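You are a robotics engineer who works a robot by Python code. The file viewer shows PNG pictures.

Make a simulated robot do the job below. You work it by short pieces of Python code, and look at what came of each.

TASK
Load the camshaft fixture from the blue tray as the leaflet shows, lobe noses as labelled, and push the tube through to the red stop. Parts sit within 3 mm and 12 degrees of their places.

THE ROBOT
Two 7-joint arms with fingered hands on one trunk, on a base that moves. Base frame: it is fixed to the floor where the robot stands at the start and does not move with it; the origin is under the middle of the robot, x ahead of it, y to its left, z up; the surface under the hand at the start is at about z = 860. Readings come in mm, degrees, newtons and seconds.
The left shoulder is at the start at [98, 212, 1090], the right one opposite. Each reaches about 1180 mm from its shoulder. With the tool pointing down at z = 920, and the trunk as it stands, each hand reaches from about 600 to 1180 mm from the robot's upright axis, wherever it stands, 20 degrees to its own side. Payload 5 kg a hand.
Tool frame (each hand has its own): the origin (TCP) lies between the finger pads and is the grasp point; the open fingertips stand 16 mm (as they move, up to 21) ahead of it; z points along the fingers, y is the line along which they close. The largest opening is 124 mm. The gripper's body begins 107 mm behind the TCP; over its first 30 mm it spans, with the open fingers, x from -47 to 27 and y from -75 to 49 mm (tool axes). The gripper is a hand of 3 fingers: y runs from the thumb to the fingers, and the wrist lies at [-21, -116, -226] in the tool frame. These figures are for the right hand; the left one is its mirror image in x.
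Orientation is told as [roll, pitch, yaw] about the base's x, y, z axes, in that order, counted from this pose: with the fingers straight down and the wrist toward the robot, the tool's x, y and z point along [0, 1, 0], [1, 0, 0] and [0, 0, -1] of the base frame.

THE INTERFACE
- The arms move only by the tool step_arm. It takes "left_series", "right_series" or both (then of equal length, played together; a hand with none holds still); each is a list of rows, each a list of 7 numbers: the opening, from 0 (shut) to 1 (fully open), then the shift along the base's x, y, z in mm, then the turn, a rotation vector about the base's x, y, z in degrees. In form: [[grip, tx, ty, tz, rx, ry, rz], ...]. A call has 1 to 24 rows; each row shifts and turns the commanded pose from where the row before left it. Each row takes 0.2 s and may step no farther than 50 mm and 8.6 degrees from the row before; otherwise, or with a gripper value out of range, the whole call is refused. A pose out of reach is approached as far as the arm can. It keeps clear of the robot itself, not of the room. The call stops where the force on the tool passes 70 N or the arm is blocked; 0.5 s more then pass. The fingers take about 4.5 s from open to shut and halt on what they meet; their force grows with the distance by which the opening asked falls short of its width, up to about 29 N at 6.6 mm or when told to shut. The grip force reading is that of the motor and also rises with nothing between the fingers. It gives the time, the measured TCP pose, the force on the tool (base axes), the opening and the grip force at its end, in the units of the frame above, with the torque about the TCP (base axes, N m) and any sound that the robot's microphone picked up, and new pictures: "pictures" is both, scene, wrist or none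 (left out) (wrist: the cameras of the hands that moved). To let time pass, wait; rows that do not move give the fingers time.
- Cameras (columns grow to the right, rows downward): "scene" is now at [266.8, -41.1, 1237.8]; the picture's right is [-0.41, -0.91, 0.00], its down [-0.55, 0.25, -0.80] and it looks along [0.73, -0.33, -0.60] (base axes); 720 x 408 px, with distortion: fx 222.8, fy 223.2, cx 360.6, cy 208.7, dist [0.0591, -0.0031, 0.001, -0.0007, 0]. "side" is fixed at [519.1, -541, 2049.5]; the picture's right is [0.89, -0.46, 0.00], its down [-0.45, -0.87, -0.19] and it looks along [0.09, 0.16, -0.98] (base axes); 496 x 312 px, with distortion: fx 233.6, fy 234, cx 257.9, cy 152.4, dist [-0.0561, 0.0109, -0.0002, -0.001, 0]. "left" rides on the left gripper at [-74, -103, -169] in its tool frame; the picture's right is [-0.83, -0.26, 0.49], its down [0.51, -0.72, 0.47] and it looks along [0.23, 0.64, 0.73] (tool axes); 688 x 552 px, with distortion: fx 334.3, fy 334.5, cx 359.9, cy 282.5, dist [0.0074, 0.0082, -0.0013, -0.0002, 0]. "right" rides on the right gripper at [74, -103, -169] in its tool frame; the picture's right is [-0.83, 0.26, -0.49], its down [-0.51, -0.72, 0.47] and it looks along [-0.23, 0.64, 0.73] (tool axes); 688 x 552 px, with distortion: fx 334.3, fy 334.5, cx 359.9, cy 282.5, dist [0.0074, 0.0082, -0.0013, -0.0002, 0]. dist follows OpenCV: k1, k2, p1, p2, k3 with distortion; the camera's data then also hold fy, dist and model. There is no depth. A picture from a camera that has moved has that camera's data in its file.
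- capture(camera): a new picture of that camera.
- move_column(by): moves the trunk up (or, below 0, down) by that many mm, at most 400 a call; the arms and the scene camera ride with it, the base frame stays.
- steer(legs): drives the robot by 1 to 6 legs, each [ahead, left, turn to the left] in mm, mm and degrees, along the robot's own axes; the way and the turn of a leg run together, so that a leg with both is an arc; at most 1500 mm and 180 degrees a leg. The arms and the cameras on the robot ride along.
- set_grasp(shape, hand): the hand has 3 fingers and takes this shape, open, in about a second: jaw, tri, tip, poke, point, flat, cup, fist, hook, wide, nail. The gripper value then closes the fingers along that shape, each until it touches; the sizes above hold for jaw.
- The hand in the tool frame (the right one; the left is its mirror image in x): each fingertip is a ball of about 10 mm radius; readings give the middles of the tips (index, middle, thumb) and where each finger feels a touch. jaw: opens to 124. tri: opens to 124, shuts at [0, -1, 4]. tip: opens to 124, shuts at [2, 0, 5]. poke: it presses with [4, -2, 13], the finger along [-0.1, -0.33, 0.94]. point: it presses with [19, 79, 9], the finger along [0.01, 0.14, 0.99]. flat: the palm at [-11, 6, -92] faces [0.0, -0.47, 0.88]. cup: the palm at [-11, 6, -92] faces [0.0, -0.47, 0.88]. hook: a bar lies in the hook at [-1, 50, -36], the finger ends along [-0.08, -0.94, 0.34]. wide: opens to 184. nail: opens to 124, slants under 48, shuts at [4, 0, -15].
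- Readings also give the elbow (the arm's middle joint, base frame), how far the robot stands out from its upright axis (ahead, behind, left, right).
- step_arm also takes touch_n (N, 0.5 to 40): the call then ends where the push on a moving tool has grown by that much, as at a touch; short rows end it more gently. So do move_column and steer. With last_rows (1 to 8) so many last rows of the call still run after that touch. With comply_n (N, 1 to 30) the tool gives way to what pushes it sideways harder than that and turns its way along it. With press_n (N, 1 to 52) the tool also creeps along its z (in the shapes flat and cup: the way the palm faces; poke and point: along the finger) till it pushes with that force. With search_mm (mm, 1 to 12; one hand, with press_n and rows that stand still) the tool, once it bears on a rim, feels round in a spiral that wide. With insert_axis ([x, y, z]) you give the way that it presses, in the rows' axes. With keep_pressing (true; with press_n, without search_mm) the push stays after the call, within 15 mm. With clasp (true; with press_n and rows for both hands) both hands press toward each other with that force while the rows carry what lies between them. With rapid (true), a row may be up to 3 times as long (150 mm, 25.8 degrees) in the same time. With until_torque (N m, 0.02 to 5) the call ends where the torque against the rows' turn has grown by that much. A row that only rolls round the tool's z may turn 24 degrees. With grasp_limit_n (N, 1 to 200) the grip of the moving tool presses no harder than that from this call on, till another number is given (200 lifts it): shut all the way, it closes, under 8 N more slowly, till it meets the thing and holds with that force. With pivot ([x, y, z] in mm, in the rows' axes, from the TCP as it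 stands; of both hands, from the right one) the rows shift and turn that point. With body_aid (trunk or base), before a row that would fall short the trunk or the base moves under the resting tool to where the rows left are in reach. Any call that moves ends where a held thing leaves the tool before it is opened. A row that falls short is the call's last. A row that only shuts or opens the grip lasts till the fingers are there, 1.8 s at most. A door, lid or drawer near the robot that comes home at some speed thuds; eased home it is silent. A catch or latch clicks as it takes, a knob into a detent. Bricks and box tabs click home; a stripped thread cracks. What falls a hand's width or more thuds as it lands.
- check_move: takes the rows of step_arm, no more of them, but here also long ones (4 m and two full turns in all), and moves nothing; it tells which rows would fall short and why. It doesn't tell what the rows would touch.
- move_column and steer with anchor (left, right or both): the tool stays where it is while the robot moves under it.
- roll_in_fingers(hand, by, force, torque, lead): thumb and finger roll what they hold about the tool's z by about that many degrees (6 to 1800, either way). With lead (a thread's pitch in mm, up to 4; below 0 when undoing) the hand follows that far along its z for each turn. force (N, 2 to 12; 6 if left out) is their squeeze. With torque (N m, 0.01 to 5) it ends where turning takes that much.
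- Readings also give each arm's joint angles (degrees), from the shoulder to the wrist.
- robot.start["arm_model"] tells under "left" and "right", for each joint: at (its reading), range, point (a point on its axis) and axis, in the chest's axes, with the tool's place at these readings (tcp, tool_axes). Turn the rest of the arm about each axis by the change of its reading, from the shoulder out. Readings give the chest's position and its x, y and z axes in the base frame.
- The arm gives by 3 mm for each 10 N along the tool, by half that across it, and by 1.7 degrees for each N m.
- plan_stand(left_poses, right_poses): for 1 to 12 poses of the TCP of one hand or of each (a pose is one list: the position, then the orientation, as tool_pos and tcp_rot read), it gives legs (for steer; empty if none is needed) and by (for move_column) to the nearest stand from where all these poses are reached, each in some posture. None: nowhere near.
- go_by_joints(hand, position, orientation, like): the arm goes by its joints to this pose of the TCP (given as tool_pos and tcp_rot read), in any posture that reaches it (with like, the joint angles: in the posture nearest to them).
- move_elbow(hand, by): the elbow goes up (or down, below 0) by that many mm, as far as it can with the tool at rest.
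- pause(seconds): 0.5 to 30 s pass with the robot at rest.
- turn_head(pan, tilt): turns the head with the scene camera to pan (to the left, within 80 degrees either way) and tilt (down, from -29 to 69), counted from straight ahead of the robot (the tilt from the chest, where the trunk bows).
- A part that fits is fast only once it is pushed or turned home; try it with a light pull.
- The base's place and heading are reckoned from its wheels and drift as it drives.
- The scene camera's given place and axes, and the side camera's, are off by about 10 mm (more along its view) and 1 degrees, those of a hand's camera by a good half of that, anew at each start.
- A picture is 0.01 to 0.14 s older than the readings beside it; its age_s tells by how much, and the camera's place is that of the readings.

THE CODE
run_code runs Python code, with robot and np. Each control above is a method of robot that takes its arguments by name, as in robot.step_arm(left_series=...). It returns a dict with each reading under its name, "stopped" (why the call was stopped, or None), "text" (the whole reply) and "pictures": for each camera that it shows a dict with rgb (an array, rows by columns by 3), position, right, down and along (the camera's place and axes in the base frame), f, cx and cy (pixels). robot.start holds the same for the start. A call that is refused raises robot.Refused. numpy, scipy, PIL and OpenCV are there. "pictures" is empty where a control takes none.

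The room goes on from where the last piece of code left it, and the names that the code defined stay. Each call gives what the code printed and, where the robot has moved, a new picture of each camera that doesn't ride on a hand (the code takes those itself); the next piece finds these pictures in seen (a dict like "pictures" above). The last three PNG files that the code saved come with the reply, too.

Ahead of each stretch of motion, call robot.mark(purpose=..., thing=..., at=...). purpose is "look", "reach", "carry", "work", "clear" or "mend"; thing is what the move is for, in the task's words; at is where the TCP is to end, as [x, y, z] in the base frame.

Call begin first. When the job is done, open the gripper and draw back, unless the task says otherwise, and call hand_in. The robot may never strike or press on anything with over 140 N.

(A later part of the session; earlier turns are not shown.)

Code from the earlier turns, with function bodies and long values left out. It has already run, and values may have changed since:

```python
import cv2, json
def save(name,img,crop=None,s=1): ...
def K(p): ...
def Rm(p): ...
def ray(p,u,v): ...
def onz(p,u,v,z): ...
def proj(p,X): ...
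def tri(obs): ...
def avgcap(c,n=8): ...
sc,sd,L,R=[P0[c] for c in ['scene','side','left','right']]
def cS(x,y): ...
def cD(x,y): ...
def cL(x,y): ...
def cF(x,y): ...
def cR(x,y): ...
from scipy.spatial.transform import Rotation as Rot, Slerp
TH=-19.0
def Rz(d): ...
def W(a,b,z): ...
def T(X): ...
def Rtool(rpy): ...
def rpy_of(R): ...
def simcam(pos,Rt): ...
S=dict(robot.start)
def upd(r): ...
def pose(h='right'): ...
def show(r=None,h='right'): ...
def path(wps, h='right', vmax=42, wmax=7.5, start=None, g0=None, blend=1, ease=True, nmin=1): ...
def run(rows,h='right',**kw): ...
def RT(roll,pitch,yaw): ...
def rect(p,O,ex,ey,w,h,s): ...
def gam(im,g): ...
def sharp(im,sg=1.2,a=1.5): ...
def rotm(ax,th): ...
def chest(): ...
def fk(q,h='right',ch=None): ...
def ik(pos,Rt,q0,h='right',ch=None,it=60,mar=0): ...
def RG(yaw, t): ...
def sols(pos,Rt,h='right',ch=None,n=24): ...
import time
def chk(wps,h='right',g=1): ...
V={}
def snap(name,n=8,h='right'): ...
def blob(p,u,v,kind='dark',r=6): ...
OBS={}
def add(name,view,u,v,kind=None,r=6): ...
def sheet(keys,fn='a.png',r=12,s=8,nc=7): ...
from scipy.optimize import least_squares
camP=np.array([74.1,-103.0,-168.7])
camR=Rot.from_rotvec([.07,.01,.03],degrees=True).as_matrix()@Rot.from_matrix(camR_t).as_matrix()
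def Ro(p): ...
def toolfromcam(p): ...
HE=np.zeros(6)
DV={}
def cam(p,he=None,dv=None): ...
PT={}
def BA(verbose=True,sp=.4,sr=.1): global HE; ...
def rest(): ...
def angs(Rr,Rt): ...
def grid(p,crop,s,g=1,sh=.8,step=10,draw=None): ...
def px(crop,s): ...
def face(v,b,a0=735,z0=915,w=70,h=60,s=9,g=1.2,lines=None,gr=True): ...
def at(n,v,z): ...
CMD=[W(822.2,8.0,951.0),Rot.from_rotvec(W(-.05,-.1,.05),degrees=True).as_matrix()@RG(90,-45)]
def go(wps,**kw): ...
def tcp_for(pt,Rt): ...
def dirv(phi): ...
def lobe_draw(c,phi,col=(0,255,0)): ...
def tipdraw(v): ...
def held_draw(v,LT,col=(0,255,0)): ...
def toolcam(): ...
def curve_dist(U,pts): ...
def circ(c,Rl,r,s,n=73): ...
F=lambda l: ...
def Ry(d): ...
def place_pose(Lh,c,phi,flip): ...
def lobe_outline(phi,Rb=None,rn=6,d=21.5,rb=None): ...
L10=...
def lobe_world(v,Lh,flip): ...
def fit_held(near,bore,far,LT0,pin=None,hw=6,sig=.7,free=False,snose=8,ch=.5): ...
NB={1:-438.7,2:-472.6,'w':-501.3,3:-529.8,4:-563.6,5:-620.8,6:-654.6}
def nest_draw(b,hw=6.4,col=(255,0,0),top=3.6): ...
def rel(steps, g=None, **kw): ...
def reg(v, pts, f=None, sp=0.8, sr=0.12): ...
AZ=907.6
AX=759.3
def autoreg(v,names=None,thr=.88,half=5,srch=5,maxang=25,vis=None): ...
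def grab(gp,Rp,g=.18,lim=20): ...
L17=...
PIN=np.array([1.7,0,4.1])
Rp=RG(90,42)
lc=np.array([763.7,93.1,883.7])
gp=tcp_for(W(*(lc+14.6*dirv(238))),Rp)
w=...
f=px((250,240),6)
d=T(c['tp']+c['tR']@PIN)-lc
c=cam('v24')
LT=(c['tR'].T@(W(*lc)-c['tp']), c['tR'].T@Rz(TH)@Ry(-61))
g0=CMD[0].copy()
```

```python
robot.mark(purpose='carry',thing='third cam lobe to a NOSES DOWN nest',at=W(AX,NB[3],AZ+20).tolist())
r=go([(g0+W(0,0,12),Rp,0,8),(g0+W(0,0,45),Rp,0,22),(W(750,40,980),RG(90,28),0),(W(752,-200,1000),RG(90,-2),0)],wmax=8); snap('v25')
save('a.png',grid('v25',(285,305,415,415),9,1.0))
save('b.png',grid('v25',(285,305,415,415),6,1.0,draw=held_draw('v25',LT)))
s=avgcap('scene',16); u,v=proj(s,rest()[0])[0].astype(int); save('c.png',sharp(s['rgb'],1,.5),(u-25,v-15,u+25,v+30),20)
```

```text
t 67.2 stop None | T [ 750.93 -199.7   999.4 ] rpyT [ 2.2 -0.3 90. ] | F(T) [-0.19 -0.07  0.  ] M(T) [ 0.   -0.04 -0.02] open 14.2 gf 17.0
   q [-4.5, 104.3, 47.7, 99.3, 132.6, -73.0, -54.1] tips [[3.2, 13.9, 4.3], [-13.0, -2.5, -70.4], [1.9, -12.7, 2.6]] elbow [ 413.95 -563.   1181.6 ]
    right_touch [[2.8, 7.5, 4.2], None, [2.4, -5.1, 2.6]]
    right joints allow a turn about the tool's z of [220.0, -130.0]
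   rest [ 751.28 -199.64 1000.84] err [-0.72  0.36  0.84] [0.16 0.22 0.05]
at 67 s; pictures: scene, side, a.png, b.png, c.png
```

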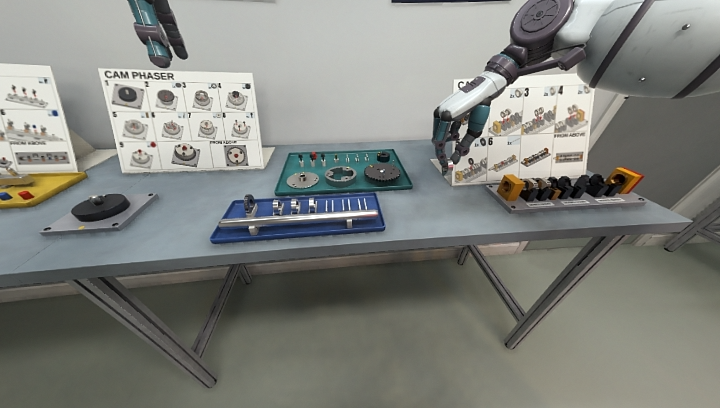

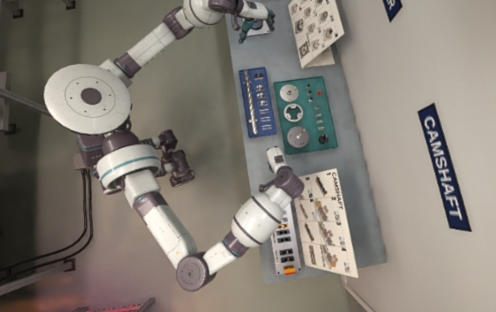

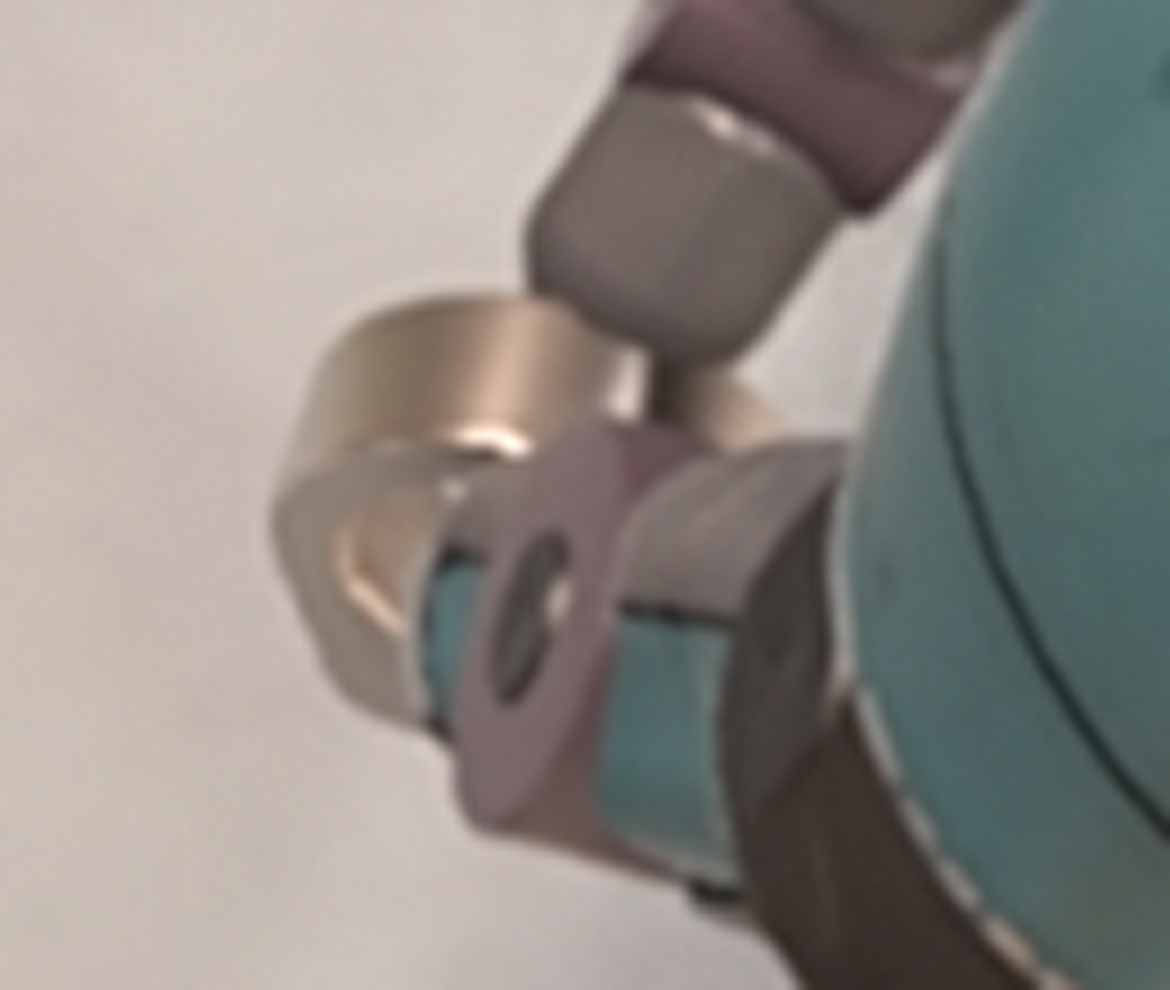

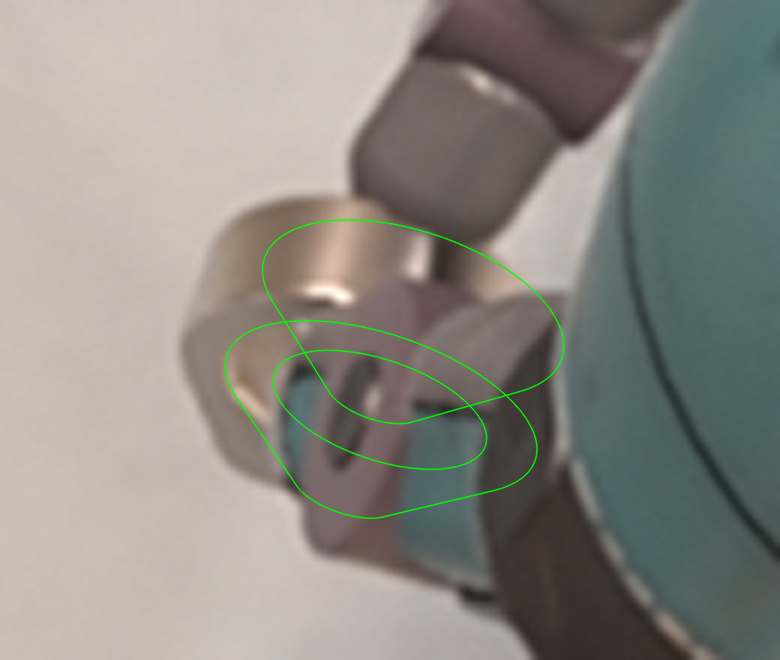

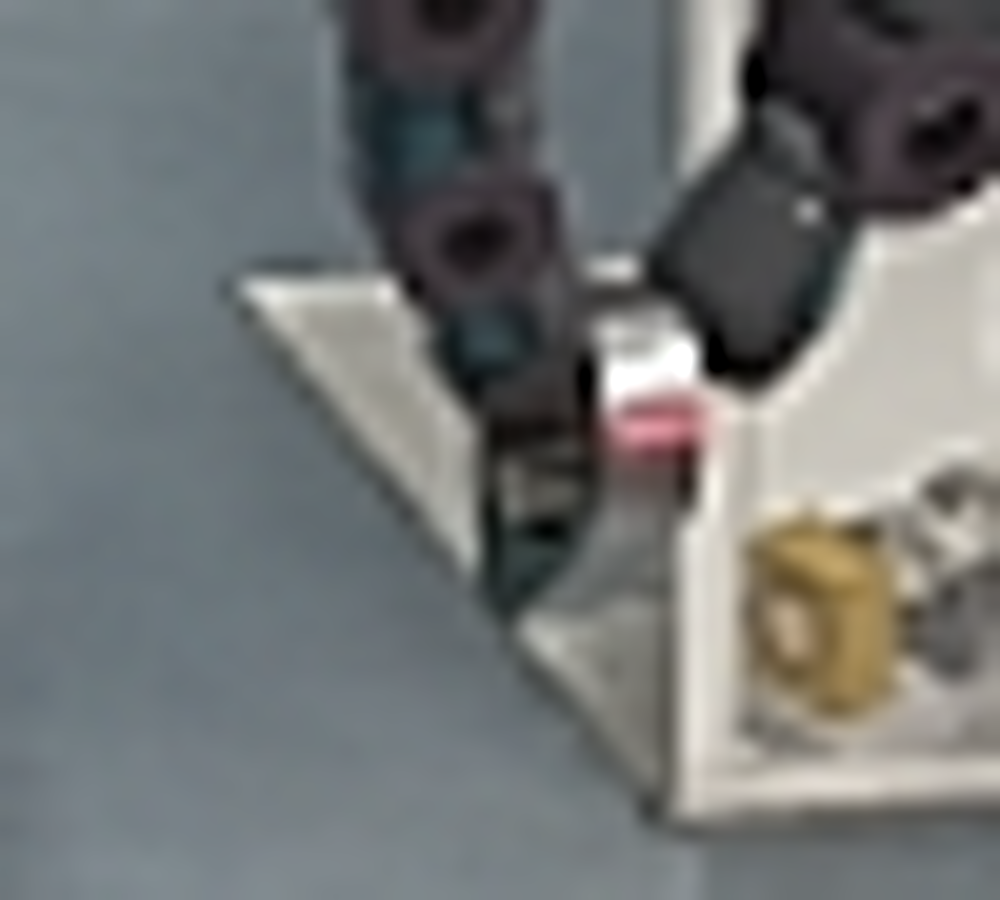

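```python
f=px((285,305),9); RB,RBORE=16.8,12.0
L0=(np.array([2.5,0,18.5]),LT[1]@Ry(15))
L25=fit_held(F([(272,520),(300,482),(360,455),(440,445),(500,455),(290,600),(322,675),(360,710),(410,725)]),F([(335,555),(365,505),(430,485),(355,600),(395,632)]),F([(335,345),(390,308),(460,294),(530,298),(745,380),(785,420)]),L0,snose=20)
lobe_world('v25',L25,False)
save('a.png',grid('v25',(285,305,415,415),9,1.0,draw=held_draw('v25',L25)))
hp,hR=place_pose(L25,(AX,NB[3],AZ+28),0,False); print(T(hp),rpy_of(Rz(-TH)@hR))
```

```text
centre [ 2.83 -0.4  15.61] axis [0.11 0.99 0.07] x [ 0.33 -0.4  -2.89  4.03 -6.37  2.6   0.    0.  ] 
 sd [0.55 0.87 1.65 0.86 1.85 1.49 0.01 0.01] rms 0.6051926748081523 pinch r,phi 12.296117168441102 171.79361011582708 0.6895975147653975
lobe centre [ 747.85 -200.    985.35] axis [-0.11  0.99 -0.06] yaw,tilt [ 6.46 -3.69] phi 4.5465217253300745
[ 763.86 -530.83  950.76] [ 6.76 -3.35 83.29]
at 67 s; pictures: a.png
```

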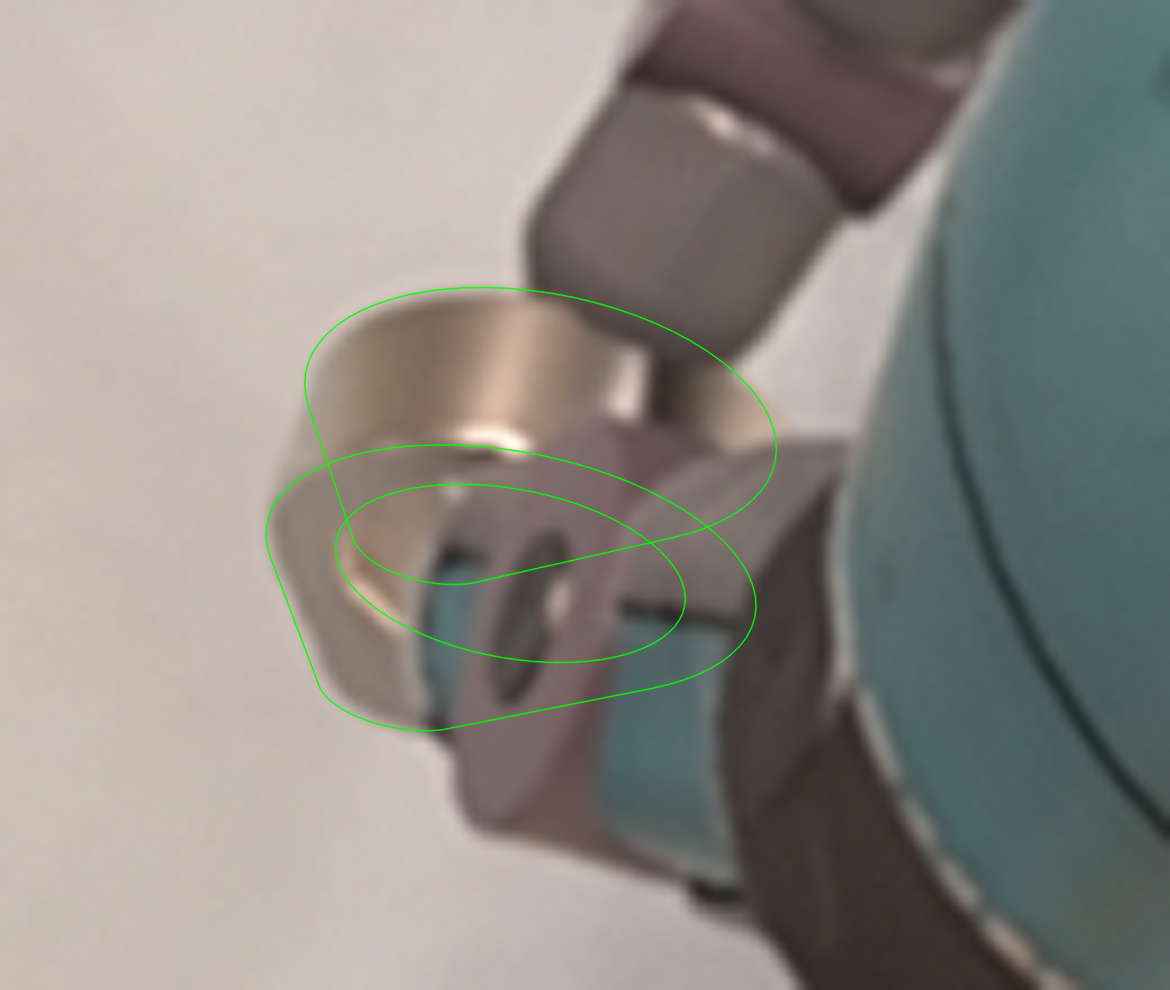

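```python
f=px((285,305),9)
DATA=[(F([(148,470),(170,440),(230,400),(320,385),(420,400),(520,432),(160,530),(215,590),(290,628),(390,655)]),F([(228,490),(255,450),(330,432),(420,440),(245,550),(310,592),(390,615)]),F([(205,300),(260,258),(370,235),(480,252),(720,378),(770,412)]),L10,np.array([3.6,.9,3.9])),
(F([(158,500),(190,455),(250,428),(330,420),(430,440),(520,472),(175,550),(230,600),(300,632),(390,658)]),F([(230,520),(262,483),(340,464),(430,478),(262,568),(330,606),(400,626)]),F([(215,318),(280,275),(370,260),(480,278),(745,410),(785,440)]),L17,np.array([1.5,-.9,4.0])),
(F([(272,520),(300,482),(360,455),(440,445),(500,455),(290,600),(322,675),(360,710),(410,725)]),F([(335,555),(365,505),(430,485),(355,600),(395,632)]),F([(335,345),(390,308),(460,294),(530,298),(745,380),(785,420)]),L25,np.array([2.5,1.2,3.6]))]
SH=np.array([17,6,21.5,12,6.,.5])
def hres(x,sh,D,tc,sig=.5,snose=15,r0=14.5,sr=1.0):
    near,bore,far,LT0,pin=D; c,Rl=LT0[0]+x[:3],Rot.from_rotvec([x[3],0,x[4]],degrees=True).as_matrix()@LT0[1]@Ry(-x[5])
    Rb,rn,d,rb,hw,ch=sh; o,i=lobe_outline(0,Rb,rn,d,rb); o2,_=lobe_outline(0,Rb-ch/2,rn-ch/2,d); r=[]
    for pts,cv,s in((near,o2,-hw),(bore,i,-hw),(far,o,hw-ch)):
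        if len(pts): r.append(curve_dist(proj(tc,(cv+[0,s,0])@Rl.T+c),np.array(pts))/.5)
    pl=Rl.T@(pin-c); r.append([pl[1]/sig,x[5]/snose,(np.hypot(pl[0],pl[2])-r0)/sr]); return np.concatenate(r),c,Rl,pl
tc=toolcam()
s=least_squares(lambda x:np.concatenate([hres(x[6+6*i:12+6*i],SH+x[:6],D,tc)[0] for i,D in enumerate(DATA)]+[x[:6]/[.3,2,3,.7,.15,.3]]),np.zeros(24),loss='soft_l1')
SH=SH+s.x[:6]; print('shape',SH)
for i,D in enumerate(DATA):
    r_,c_,Rl,pl=hres(s.x[6+6*i:12+6*i],SH,D,tc); print(c_,Rl[:,1],np.sqrt((r_**2).mean())*.5,np.hypot(pl[0],pl[2]),pl[1])
L25=(c_,Rl); lobe_world('v25',L25,False)
_lo=lobe_outline
def lobe_outline(phi,Rb=None,rn=None,d=None,rb=None,_lo=_lo): return _lo(phi,Rb or SH[0],rn or SH[1],d or SH[2],rb or SH[3])
def fit_held(near,bore,far,LT0,pin=None,**kw):
    tc=toolcam()
    if pin is None: pin=(np.array(S['right_touch'][0])+S['right_touch'][2])/2
    D=(near,bore,far,LT0,pin); s=least_squares(lambda x:hres(x,SH,D,tc,**kw)[0],np.zeros(6),loss='soft_l1'); r_,c,Rl,pl=hres(s.x,SH,D,tc,**kw)
    print('centre',c,'axis',Rl[:,1],'x',s.x,'\n sd',np.sqrt(np.diag(np.linalg.inv(s.jac.T@s.jac))),'rms',np.sqrt((s.fun**2).mean())*.5,'pinch r,phi',np.hypot(pl[0],pl[2]),np.degrees(np.arctan2(pl[0],-pl[2])),pl[1]); return c,Rl
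save('a.png',grid('v25',(285,305,415,415),9,1.0,draw=held_draw('v25',L25)))
```

```text
shape [17.3   5.94 18.85 12.26  6.03  0.14]
[10.72 -0.92 16.79] [0.09 0.99 0.09] 0.2821614893218035 14.835132497221537 -0.0023196168512674997
[ 9.79 -2.14 16.04] [0.11 0.99 0.02] 0.2985287737942428 14.669040832543502 0.06729706413596648
[ 1.33  0.08 17.53] [0.07 0.99 0.08] 0.38019138529719243 14.020845492006794 0.011839581144697926
lobe centre [ 749.27 -199.51  983.38] axis [-0.08  0.99 -0.08] yaw,tilt [ 4.43 -4.54] phi 1.222426284584949
at 67 s; pictures: a.png
```

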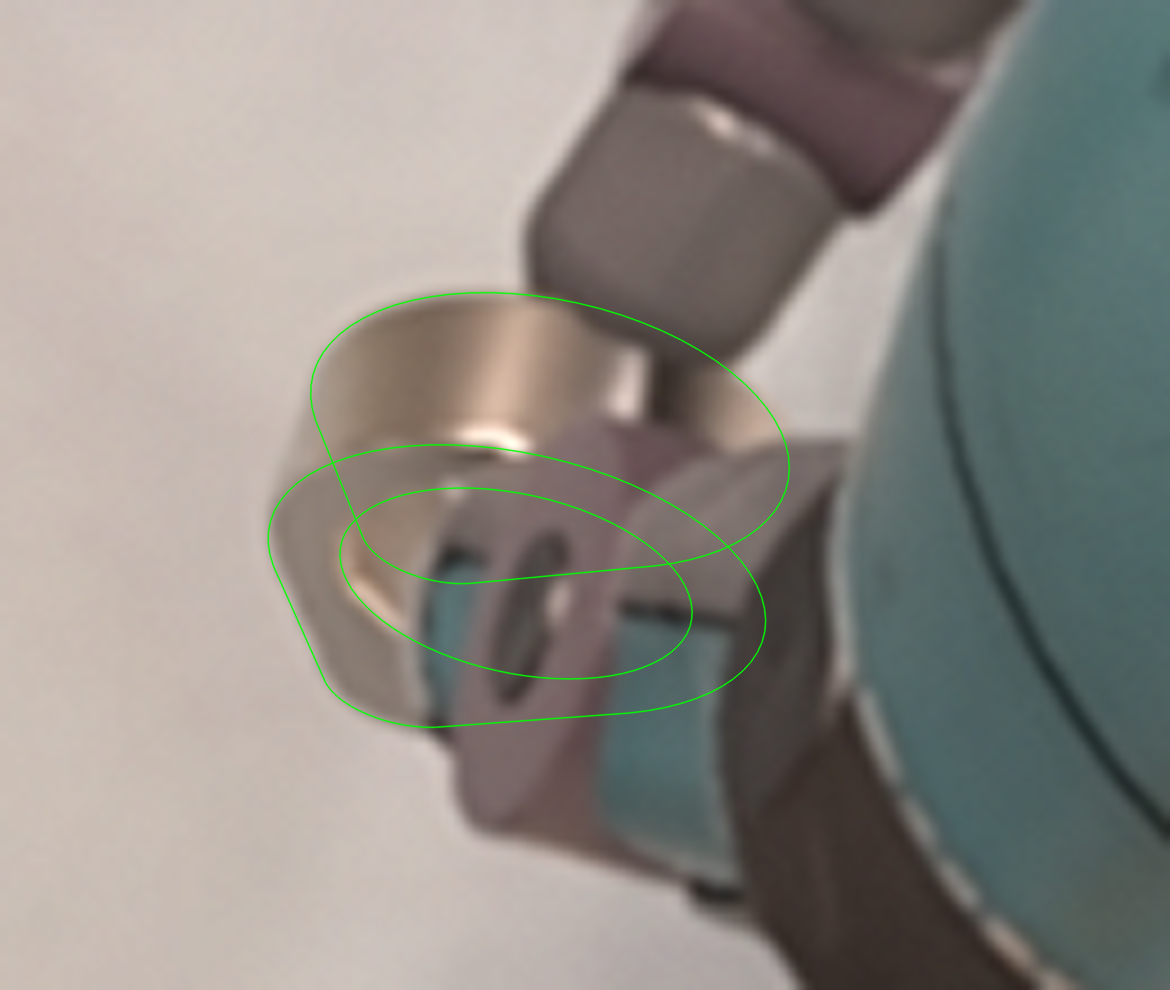

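```python
SH[:]=[17.1,6,20.3,12.2,6.0,.3]
L25=fit_held(*DATA[2][:3],L25,DATA[2][4],sr=.6)
hp,hR=place_pose(L25,(AX,NB[3],AZ+31),0,False); print(T(hp),rpy_of(Rz(-TH)@hR))
w=[(hp+W(0,25,42),hR,0),(hp+W(0,0,20),hR,0,22),(hp,hR,0,14)]
c=chk(w+[(hp-[0,0,31],hR)],g=0); print(c['text'])
if 'every row is in reach' in c['text']:
    CMD[0]=CMD[0]+W(-.8,.3,0)
    r=go(w,hold=2); snap('v26')
    lobe_world('v26',L25,False)
    save('a.png',V['v26']['rgb'],None,1.5)
    save('b.png',grid('v26',(220,290,430,490),6,.55))
    save('c.png',grid('v26',(220,290,430,490),6,.55,draw=held_draw('v26',L25)+[(W(*PT[n]),(0,255,255)) for n in PT if n[0] in 'nw' and n not in('wf','wn')]+nest_draw(NB[3],top=2.6)))
```

```text
centre [ 1.69  0.38 17.56] axis [0.09 0.99 0.08] x [ 0.36  0.3   0.03 -0.56 -1.03  1.91] 
 sd [0.34 0.34 0.64 0.66 1.48 1.58] rms 0.4810309625730646 pinch r,phi 14.002137581443215 177.96118718947133 -0.1641463207211545
[ 762.47 -531.65  955.85] [ 5.42 -3.82 84.39]
every row is in reach
right fingertips at the last pose, as now bent (base frame): [[549.0, -735.0, 922.0], [563.0, -764.0, 994.0], [540.0, -761.0, 922.0]]
t 70.1 stop None | T [ 761.87 -532.79  955.3 ] rpyT [ 5.7 -3.6 84.4] | F(T) [-0.79 -0.17 -1.2 ] M(T) [ 0.02 -0.   -0.01] open 14.2 gf 16.8
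   q [1.6, 91.6, 43.2, 66.9, 129.2, -99.5, -79.1] tips [[3.2, 13.9, 4.3], [-13.0, -2.5, -70.4], [1.9, -12.7, 2.6]] elbow [ 356.39 -604.4  1104.3 ]
    left_mean force [-0.01, 0.16, 0.05]
    right_mean force [-0.07, 0.33, -0.9]
    right_touch [[3.8, 6.4, 4.2], None, [2.3, -5.0, 3.3]]
    right joints allow a turn about the tool's z of [160.0, -80.0]
   rest [ 761.59 -533.7   956.62] err [-0.89 -2.05  0.76] [-0.3   0.18  0.14]
lobe centre [ 758.36 -531.95  939.36] axis [-0.    1.   -0.01] yaw,tilt [ 0.14 -0.3 ] phi -0.17985349869150377
at 70 s; pictures: scene, side, a.png, b.png, c.png
```

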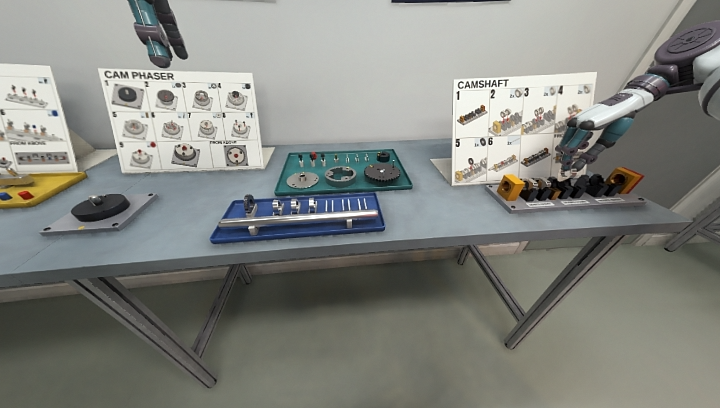

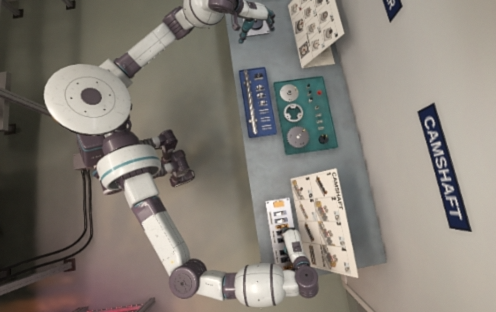

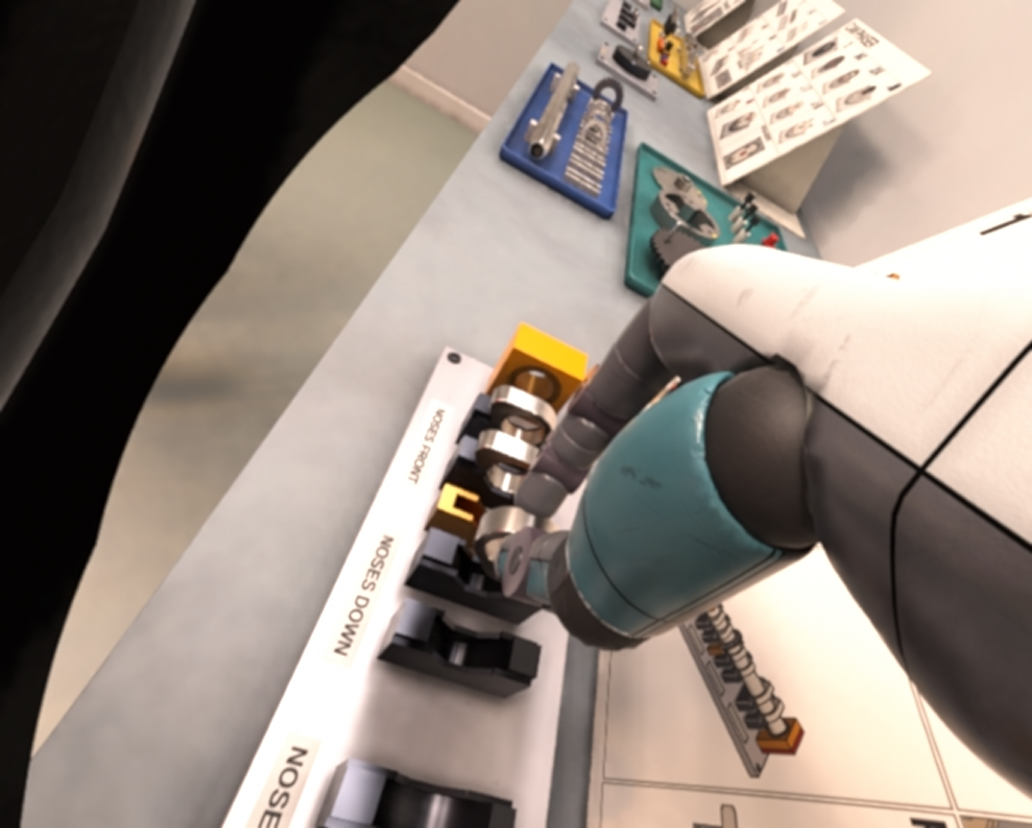

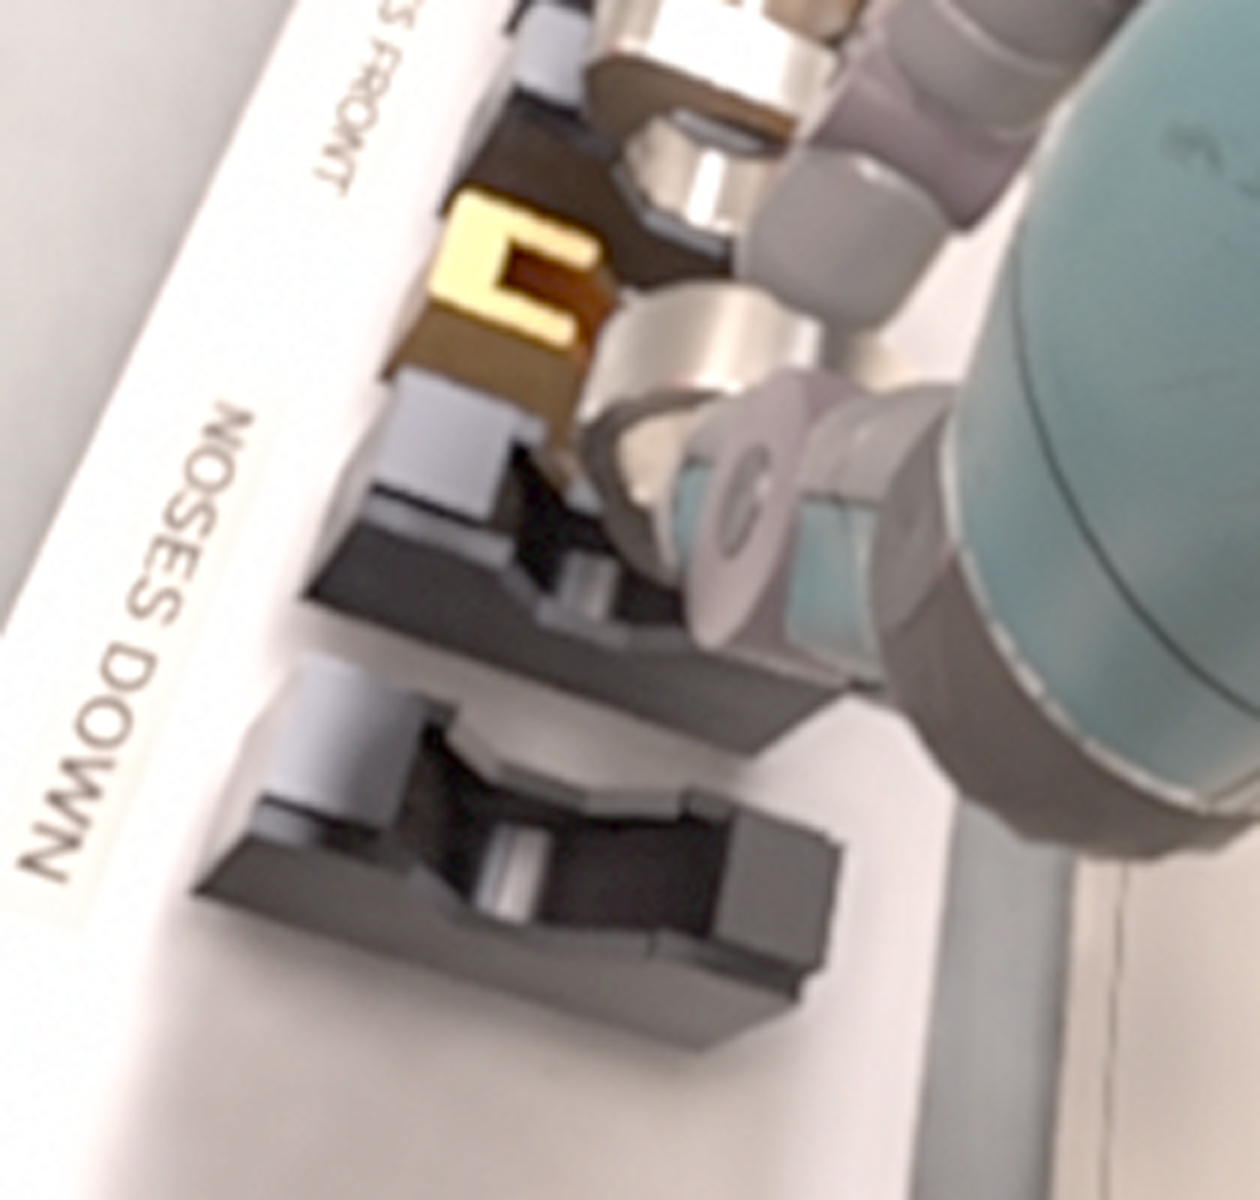

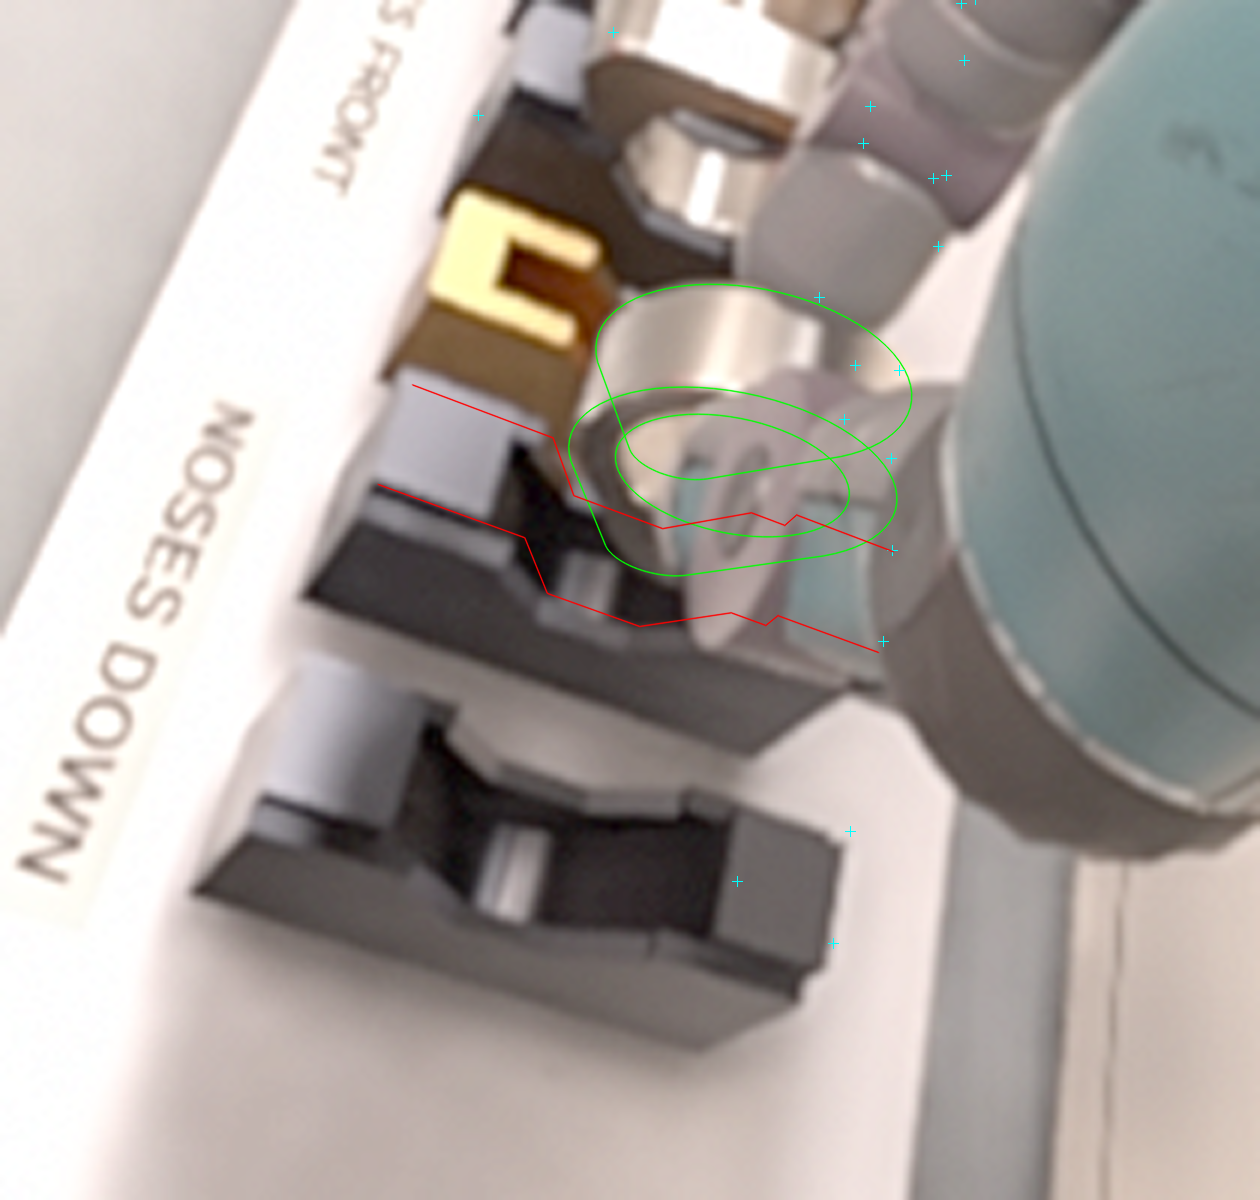

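```python
f=px((220,290),6)
for n,xy in dict(n4tFL=(844,846),n4tFR=(823,970),n4cFR=(800,1001),n4bFR=(702,1053),n4bNR=(187,893),n3bNR=(299,599),n3bFR=(751,760),n3tNR=(372,481),n3tNL=(402,364),n4tNR=(263,791),n4tNL=(303,653),wNL=(463,186),wNR=(425,296),wiNL=(514,240),wiNR=(493,294),wbNR=(382,377),n2bNR=(437,214)).items(): add(n,'v26',*f(*xy))
add('NL','v26',302.5,238.5,'dark',7)
import re
FP=dict(a0=759.3,La=30.7,zP=877,zT=910,zC=906,zW=904,zG=929.7,b1=-438.6,pl=33.8,pc=91.2,bw=-501.3,hs=6.4,hc=9,hw=7,hwi=4.2,Li=24,Lg=23.8,bgL=-382,bgR=-406,beL=-687,beR=-704,Lh=51,bhL=-381,bhR=-713,yaw=0.)
def fpt(n,p):
    sa=lambda c:1 if c=='F' else -1; sb=lambda c:1 if c=='L' else -1; X=None
    m=re.fullmatch(r'n(\d)([tcb])([FN])([LR])',n)
    if m:
        i=int(m[1])-1; X=[sa(m[3])*p['La'],p['b1']-(i%2)*p['pl']-(i//2)*p['pc']+sb(m[4])*(p['hs'] if m[2]=='t' else p['hc']),p[{'t':'zT','c':'zC','b':'zP'}[m[2]]]]
    m=re.fullmatch(r'w([ib]?)([FN])([LR])',n)
    if m: X=[sa(m[2])*(p['Li'] if m[1]=='i' else p['La']),p['bw']+sb(m[3])*(p['hwi'] if m[1]=='i' else p['hw']),p['zP'] if m[1]=='b' else p['zW']]
    m=re.fullmatch(r'([ge])(b?)([FN])([LR])',n)
    if m: X=[sa(m[3])*p['Lg'],p['b'+m[1]+m[4]],p['zP'] if m[2] else p['zG']]
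    m=re.fullmatch(r'([FN])([LR])',n)
    if m: X=[sa(m[1])*p['Lh'],p['bh'+m[2]],p['zP']+.2]
    if X is None: return None
    return np.array([p['a0']+X[0]-p['yaw']/1000*(X[1]+530),X[1],X[2]])
def BA2(sp=.7,sr=.1):
    global HE
    keys=list(FP); allv=sorted({k[1] for k in OBS}); nv=len(allv); nk=len(keys)
    free=sorted({k[0] for k in OBS if fpt(k[0],FP) is None and sum(j[0]==k[0] for j in OBS)>1 and k[0] in PT and k[0] not in('lf','pNR')})
    fixn=sorted({k[0] for k in OBS if fpt(k[0],FP) is not None}); names=fixn+free; Rt=Rz(TH)
    ids={v:[j for j,n in enumerate(names) if (n,v) in OBS] for v in allv}; U={v:np.array([OBS[(names[j],v)] for j in ids[v]]) for v in allv}
    base={v:toolfromcam(V[v]) for v in allv}; Kk=K(R); ds=np.array(R['dist'],float)
    def res(x,out=False):
        he=x[:6]; p=dict(zip(keys,x[6:6+nk])); dv=x[6+nk:6+nk+6*nv].reshape(-1,6)
        X=np.vstack([[fpt(n,p) for n in fixn],x[6+nk+6*nv:].reshape(-1,3)])@Rt.T; r=[he[:3]/5,he[3:]/.6,dv[:,:3].ravel()/sp,dv[:,3:].ravel()/sr]
        M0=camR@cv2.Rodrigues(np.radians(he[3:]))[0]
        for i,v in enumerate(allv):
            tp=base[v][0]+dv[i,:3]; tR=cv2.Rodrigues(np.radians(dv[i,3:]))[0]@base[v][1]
            Xc=((X[ids[v]]-tp)@tR-camP-he[:3])@M0.T
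            e=cv2.projectPoints(Xc,np.zeros(3),np.zeros(3),Kk,ds)[0][:,0]-U[v]; r+=[e.ravel()/.5,(tp-V[v]['tp'])/1.3]
            if out: print(v,T(dv[i,:3]),'rms',np.sqrt((e**2).mean()).round(2),[names[ids[v][j]] for j in range(len(e)) if abs(e[j]).max()>1.1])
        return np.concatenate(r)
    s=least_squares(res,np.r_[HE,list(FP.values()),np.ravel([DV.get(v,np.zeros(6)) for v in allv]),np.ravel([PT[n] for n in free])],loss='soft_l1',max_nfev=25,x_scale='jac')
    x=s.x; HE=x[:6]; FP.update(zip(keys,x[6:6+nk])); sd_=np.sqrt(np.diag(np.linalg.pinv(s.jac.T@s.jac)))
    for i,v in enumerate(allv): DV[v]=x[6+nk+6*i:][:6]
    for j,n in enumerate(free): PT[n]=x[6+nk+6*nv+3*j:][:3]
    for n in fixn: PT[n]=fpt(n,FP)
    res(x,True); print('HE',HE,sd_[:6]); print({k:(round(float(FP[k]),2),round(float(sd_[6+i]),2)) for i,k in enumerate(keys)})
t0=time.time(); BA2(); print(time.time()-t0)
for n in ['r6n','r5n','r5f','l5f','r4n','r4f','r3n','l3n','r2n','r1f','l1f','l2f']: print(n,PT[n])
```

```text
v0 [ 0.22  0.29 -0.25] rms 0.24 []
v1 [-0.46 -0.24  0.43] rms 0.46 ['wFR', 'wNL', 'wNR']
v10 [-0.    0.14  0.72] rms 0.24 []
v11 [ 1.29 -0.08 -0.68] rms 0.44 ['n2bNL', 'n2tFR', 'n5tFR', 'wFL']
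v12 [ 0.33  0.99 -0.7 ] rms 0.5 ['wFL']
v13 [-0.43 -0.24  0.41] rms 0.45 ['n2tFR', 'wFL']
v14 [-0.08 -0.79  0.73] rms 0.35 []
v15 [-0.29  0.07 -0.06] rms 0.24 []
v16 [-0.48  0.75  0.57] rms 0.22 []
v18 [-0.52  0.81  0.62] rms 0.41 []
v19 [ 0.38 -0.13 -0.44] rms 0.47 ['n5bNL', 'n5tFR']
v2 [-0.14 -0.01  1.21] rms 0.3 []
v20 [ 0.52 -0.6  -1.25] rms 0.49 ['n5tFR']
v21 [-0.41  0.62 -0.24] rms 0.44 ['n4tFR', 'n5tFR']
v22 [-0.4  -0.17 -0.02] rms 0.15 []
v26 [ 0.49  0.92 -1.01] rms 0.75 ['n3tNL', 'n4tNL', 'wNL', 'wbNR']
v3 [-0.3  -0.29  0.59] rms 0.2 []
v4 [-0.09  0.26 -0.6 ] rms 0.25 []
v5 [ 0.81 -0.04  0.17] rms 0.18 []
v6 [-0.35 -0.33  0.1 ] rms 0.15 []
v7 [-0.03 -1.04  0.26] rms 0.15 []
HE [-7.28  5.84  6.25  0.29  0.55  0.61] [0.4  0.38 1.31 0.07 0.07 0.06]
{'a0': (759.06, 0.37), 'La': (30.68, 0.08), 'zP': (876.31, 1.39), 'zT': (908.7, 1.36), 'zC': (904.7, 1.38), 'zW': (902.36, 1.37), 'zG': (928.32, 1.36), 'b1': (-438.67, 0.28), 'pl': (33.87, 0.11), 'pc': (91.05, 0.21), 'bw': (-501.35, 0.36), 'hs': (6.57, 0.07), 'hc': (8.71, 0.08), 'hw': (7.47, 0.13), 'hwi': (3.94, 0.13), 'Li': (23.85, 0.13), 'Lg': (23.74, 0.1), 'bgL': (-382.19, 0.29), 'bgR': (-406.52, 0.28), 'beL': (-686.95, 0.8), 'beR': (-703.65, 1.01), 'Lh': (51.07, 0.15), 'bhL': (-380.7, 0.27), 'bhR': (-711.99, 0.85), 'yaw': (-0.38, 1.05)}
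2.7431156635284424
r6n [744.91  -3.03 872.55]
r5n [745.27  40.71 873.  ]
r5f [790.4   41.34 872.2 ]
l5f [790.31  57.39 872.56]
r4n [745.04  85.53 872.2 ]
r4f [790.02  84.73 872.68]
r3n [745.01 129.81 872.27]
l3n [745.52 146.28 872.69]
r2n [745.25 174.44 872.8 ]
r1f [790.19 219.3  872.19]
l1f [790.26 234.72 872.72]
l2f [790.21 189.86 872.93]
at 70 s; pictures: none, as the robot has not moved
```

```python
def setfix():
    global AX,AZ,NB
    AX=FP['a0']; AZ=FP['zP']+30; NB={i+1:FP['b1']-(i%2)*FP['pl']-(i//2)*FP['pc'] for i in range(6)}; NB['w']=FP['bw']; print(AX,AZ,NB)
setfix()
L25=fit_held(*DATA[2][:3],L25,np.array([2.7,1.1,3.6]),sr=.6); lobe_world('v26',L25,False)
f=px((220,290),6)
L26=fit_held(F([(575,440),(595,415),(640,395),(690,389),(588,490),(612,545),(640,572),(672,586)]),F([(612,455),(635,423),(680,408),(628,492),(652,515)]),F([(610,320),(650,293),(700,281),(750,286),(885,348),(908,372)]),L25,np.array([2.7,1.1,3.6]),sr=.6)
lobe_world('v26',L26,False)
save('a.png',grid('v26',(260,305,415,425),8,.6,draw=held_draw('v26',L26)+nest_draw(NB[3],top=2.4)))
```

```text
759.0627787539204 906.3128192088398 {1: np.float64(-438.6673643944094), 2: np.float64(-472.53307147951034), 3: np.float64(-529.7160774114687), 4: np.float64(-563.5817844965696), 5: np.float64(-620.764790428528), 6: np.float64(-654.630497513629), 'w': np.float64(-501.3535382251522)}
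centre [ 1.48  0.46 17.45] axis [0.09 0.99 0.07] x [-0.21  0.08 -0.11 -0.12  0.31 -0.19] 
 sd [0.35 0.38 0.7  0.67 1.5  1.61] rms 0.447674897835708 pinch r,phi 13.911002510550139 179.92161280931757 -0.2724129525549043
lobe centre [ 759.07 -530.97  938.45] axis [ 0.  1. -0.] yaw,tilt [-0.14 -0.19] phi -0.4019365223980784
centre [ 1.44  0.27 17.42] axis [0.09 0.99 0.1 ] x [-0.04 -0.19 -0.03  1.57 -0.18  4.89] 
 sd [0.34 0.43 0.75 0.85 1.7  1.96] rms 0.5662262348949293 pinch r,phi 13.892003419486644 175.24653979440365 -0.45478930040661897
lobe centre [ 759.09 -531.16  938.46] axis [-0.    1.   -0.03] yaw,tilt [ 0.2  -1.73] phi 4.366905309664118
at 70 s; pictures: a.png
```

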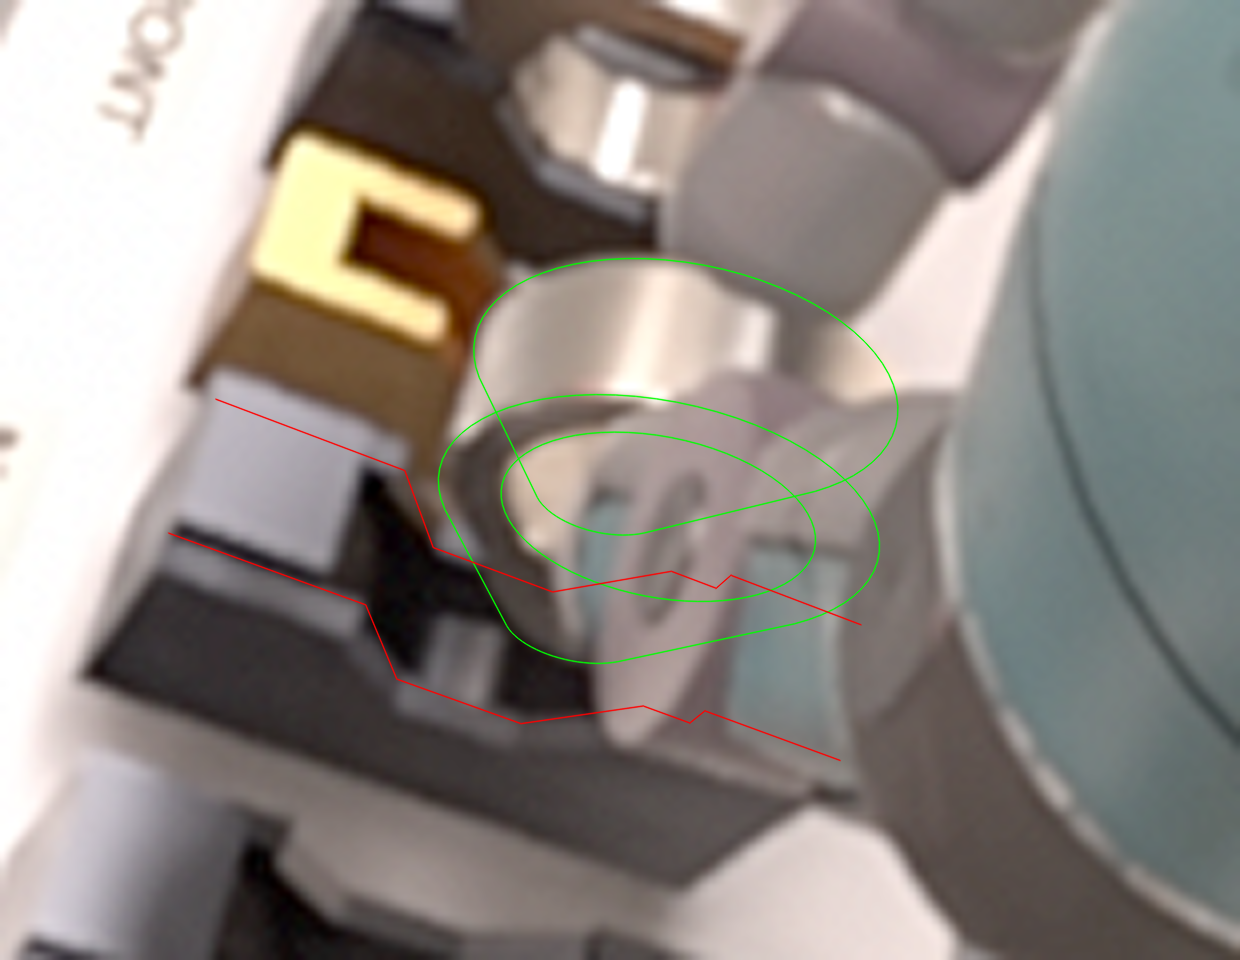

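```python
r=rel([(0,.8,-3),(0,.8,-4.5),(0,0,-4.5),(0,0,-3)]+[(0,0,-1.5)]*10+[(0,0,0)]*2,touch_n=3.0)
snap('v27'); autoreg('v27'); lobe_world('v27',L26,False)
save('a.png',grid('v27',(230,280,420,470),6,.6))
save('b.png',grid('v27',(260,305,415,425),8,.6,draw=held_draw('v27',L26)+nest_draw(NB[3],top=2.4)))
```

```text
t 73.1 stop stopped in row 13 (right hand): the force on the tool changed by as much as was asked; the commanded pose now lies on the row's line, as far along as the tool got | T [ 760.51 -529.45  930.5 ] rpyT [ 5.6 -3.6 84.3] | F(T) [-0.3  -1.27  1.  ] M(T) [-0.05  0.02  0.03] open 13.5 gf 17.0
   q [0.9, 90.7, 41.8, 68.2, 129.3, -97.3, -80.1] tips [[2.8, 12.9, 3.3], [-13.0, -2.5, -70.4], [1.2, -14.0, 3.2]] elbow [ 352.65 -606.43 1097.1 ]
    right_touch [[1.5, 7.0, 2.9], None, [1.1, -6.7, 2.8]]
    right joints allow a turn about the tool's z of [170.0, -80.0]
    stopped in row 13 (right hand) the force on the tool changed by as much as was asked; the commanded pose now lies on the row's line, as far along as the tool got
   rest [ 762.28 -529.01  931.98] cmd [ 761.39 -529.23  931.24]
v27 shift T [-0.47  0.07 -0.82] [0.07 0.15 0.04] rms 1.05 ['n4tFL', 'n3tNL', 'n4tNL', 'wNL', 'wNR', 'wbNR', 'wiNL'] tcp [ 761.81 -528.94  931.16]
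   marks 11
v27 shift T [-0.75 -0.1  -0.35] [0.04 0.08 0.  ] rms 0.39 ['n3tNR'] tcp [ 761.53 -529.11  931.63]
lobe centre [ 758.54 -527.5   914.49] axis [-0.    1.   -0.03] yaw,tilt [ 0.2  -1.77] phi 4.396562930560599
at 73 s; pictures: scene, side, a.png, b.png
```

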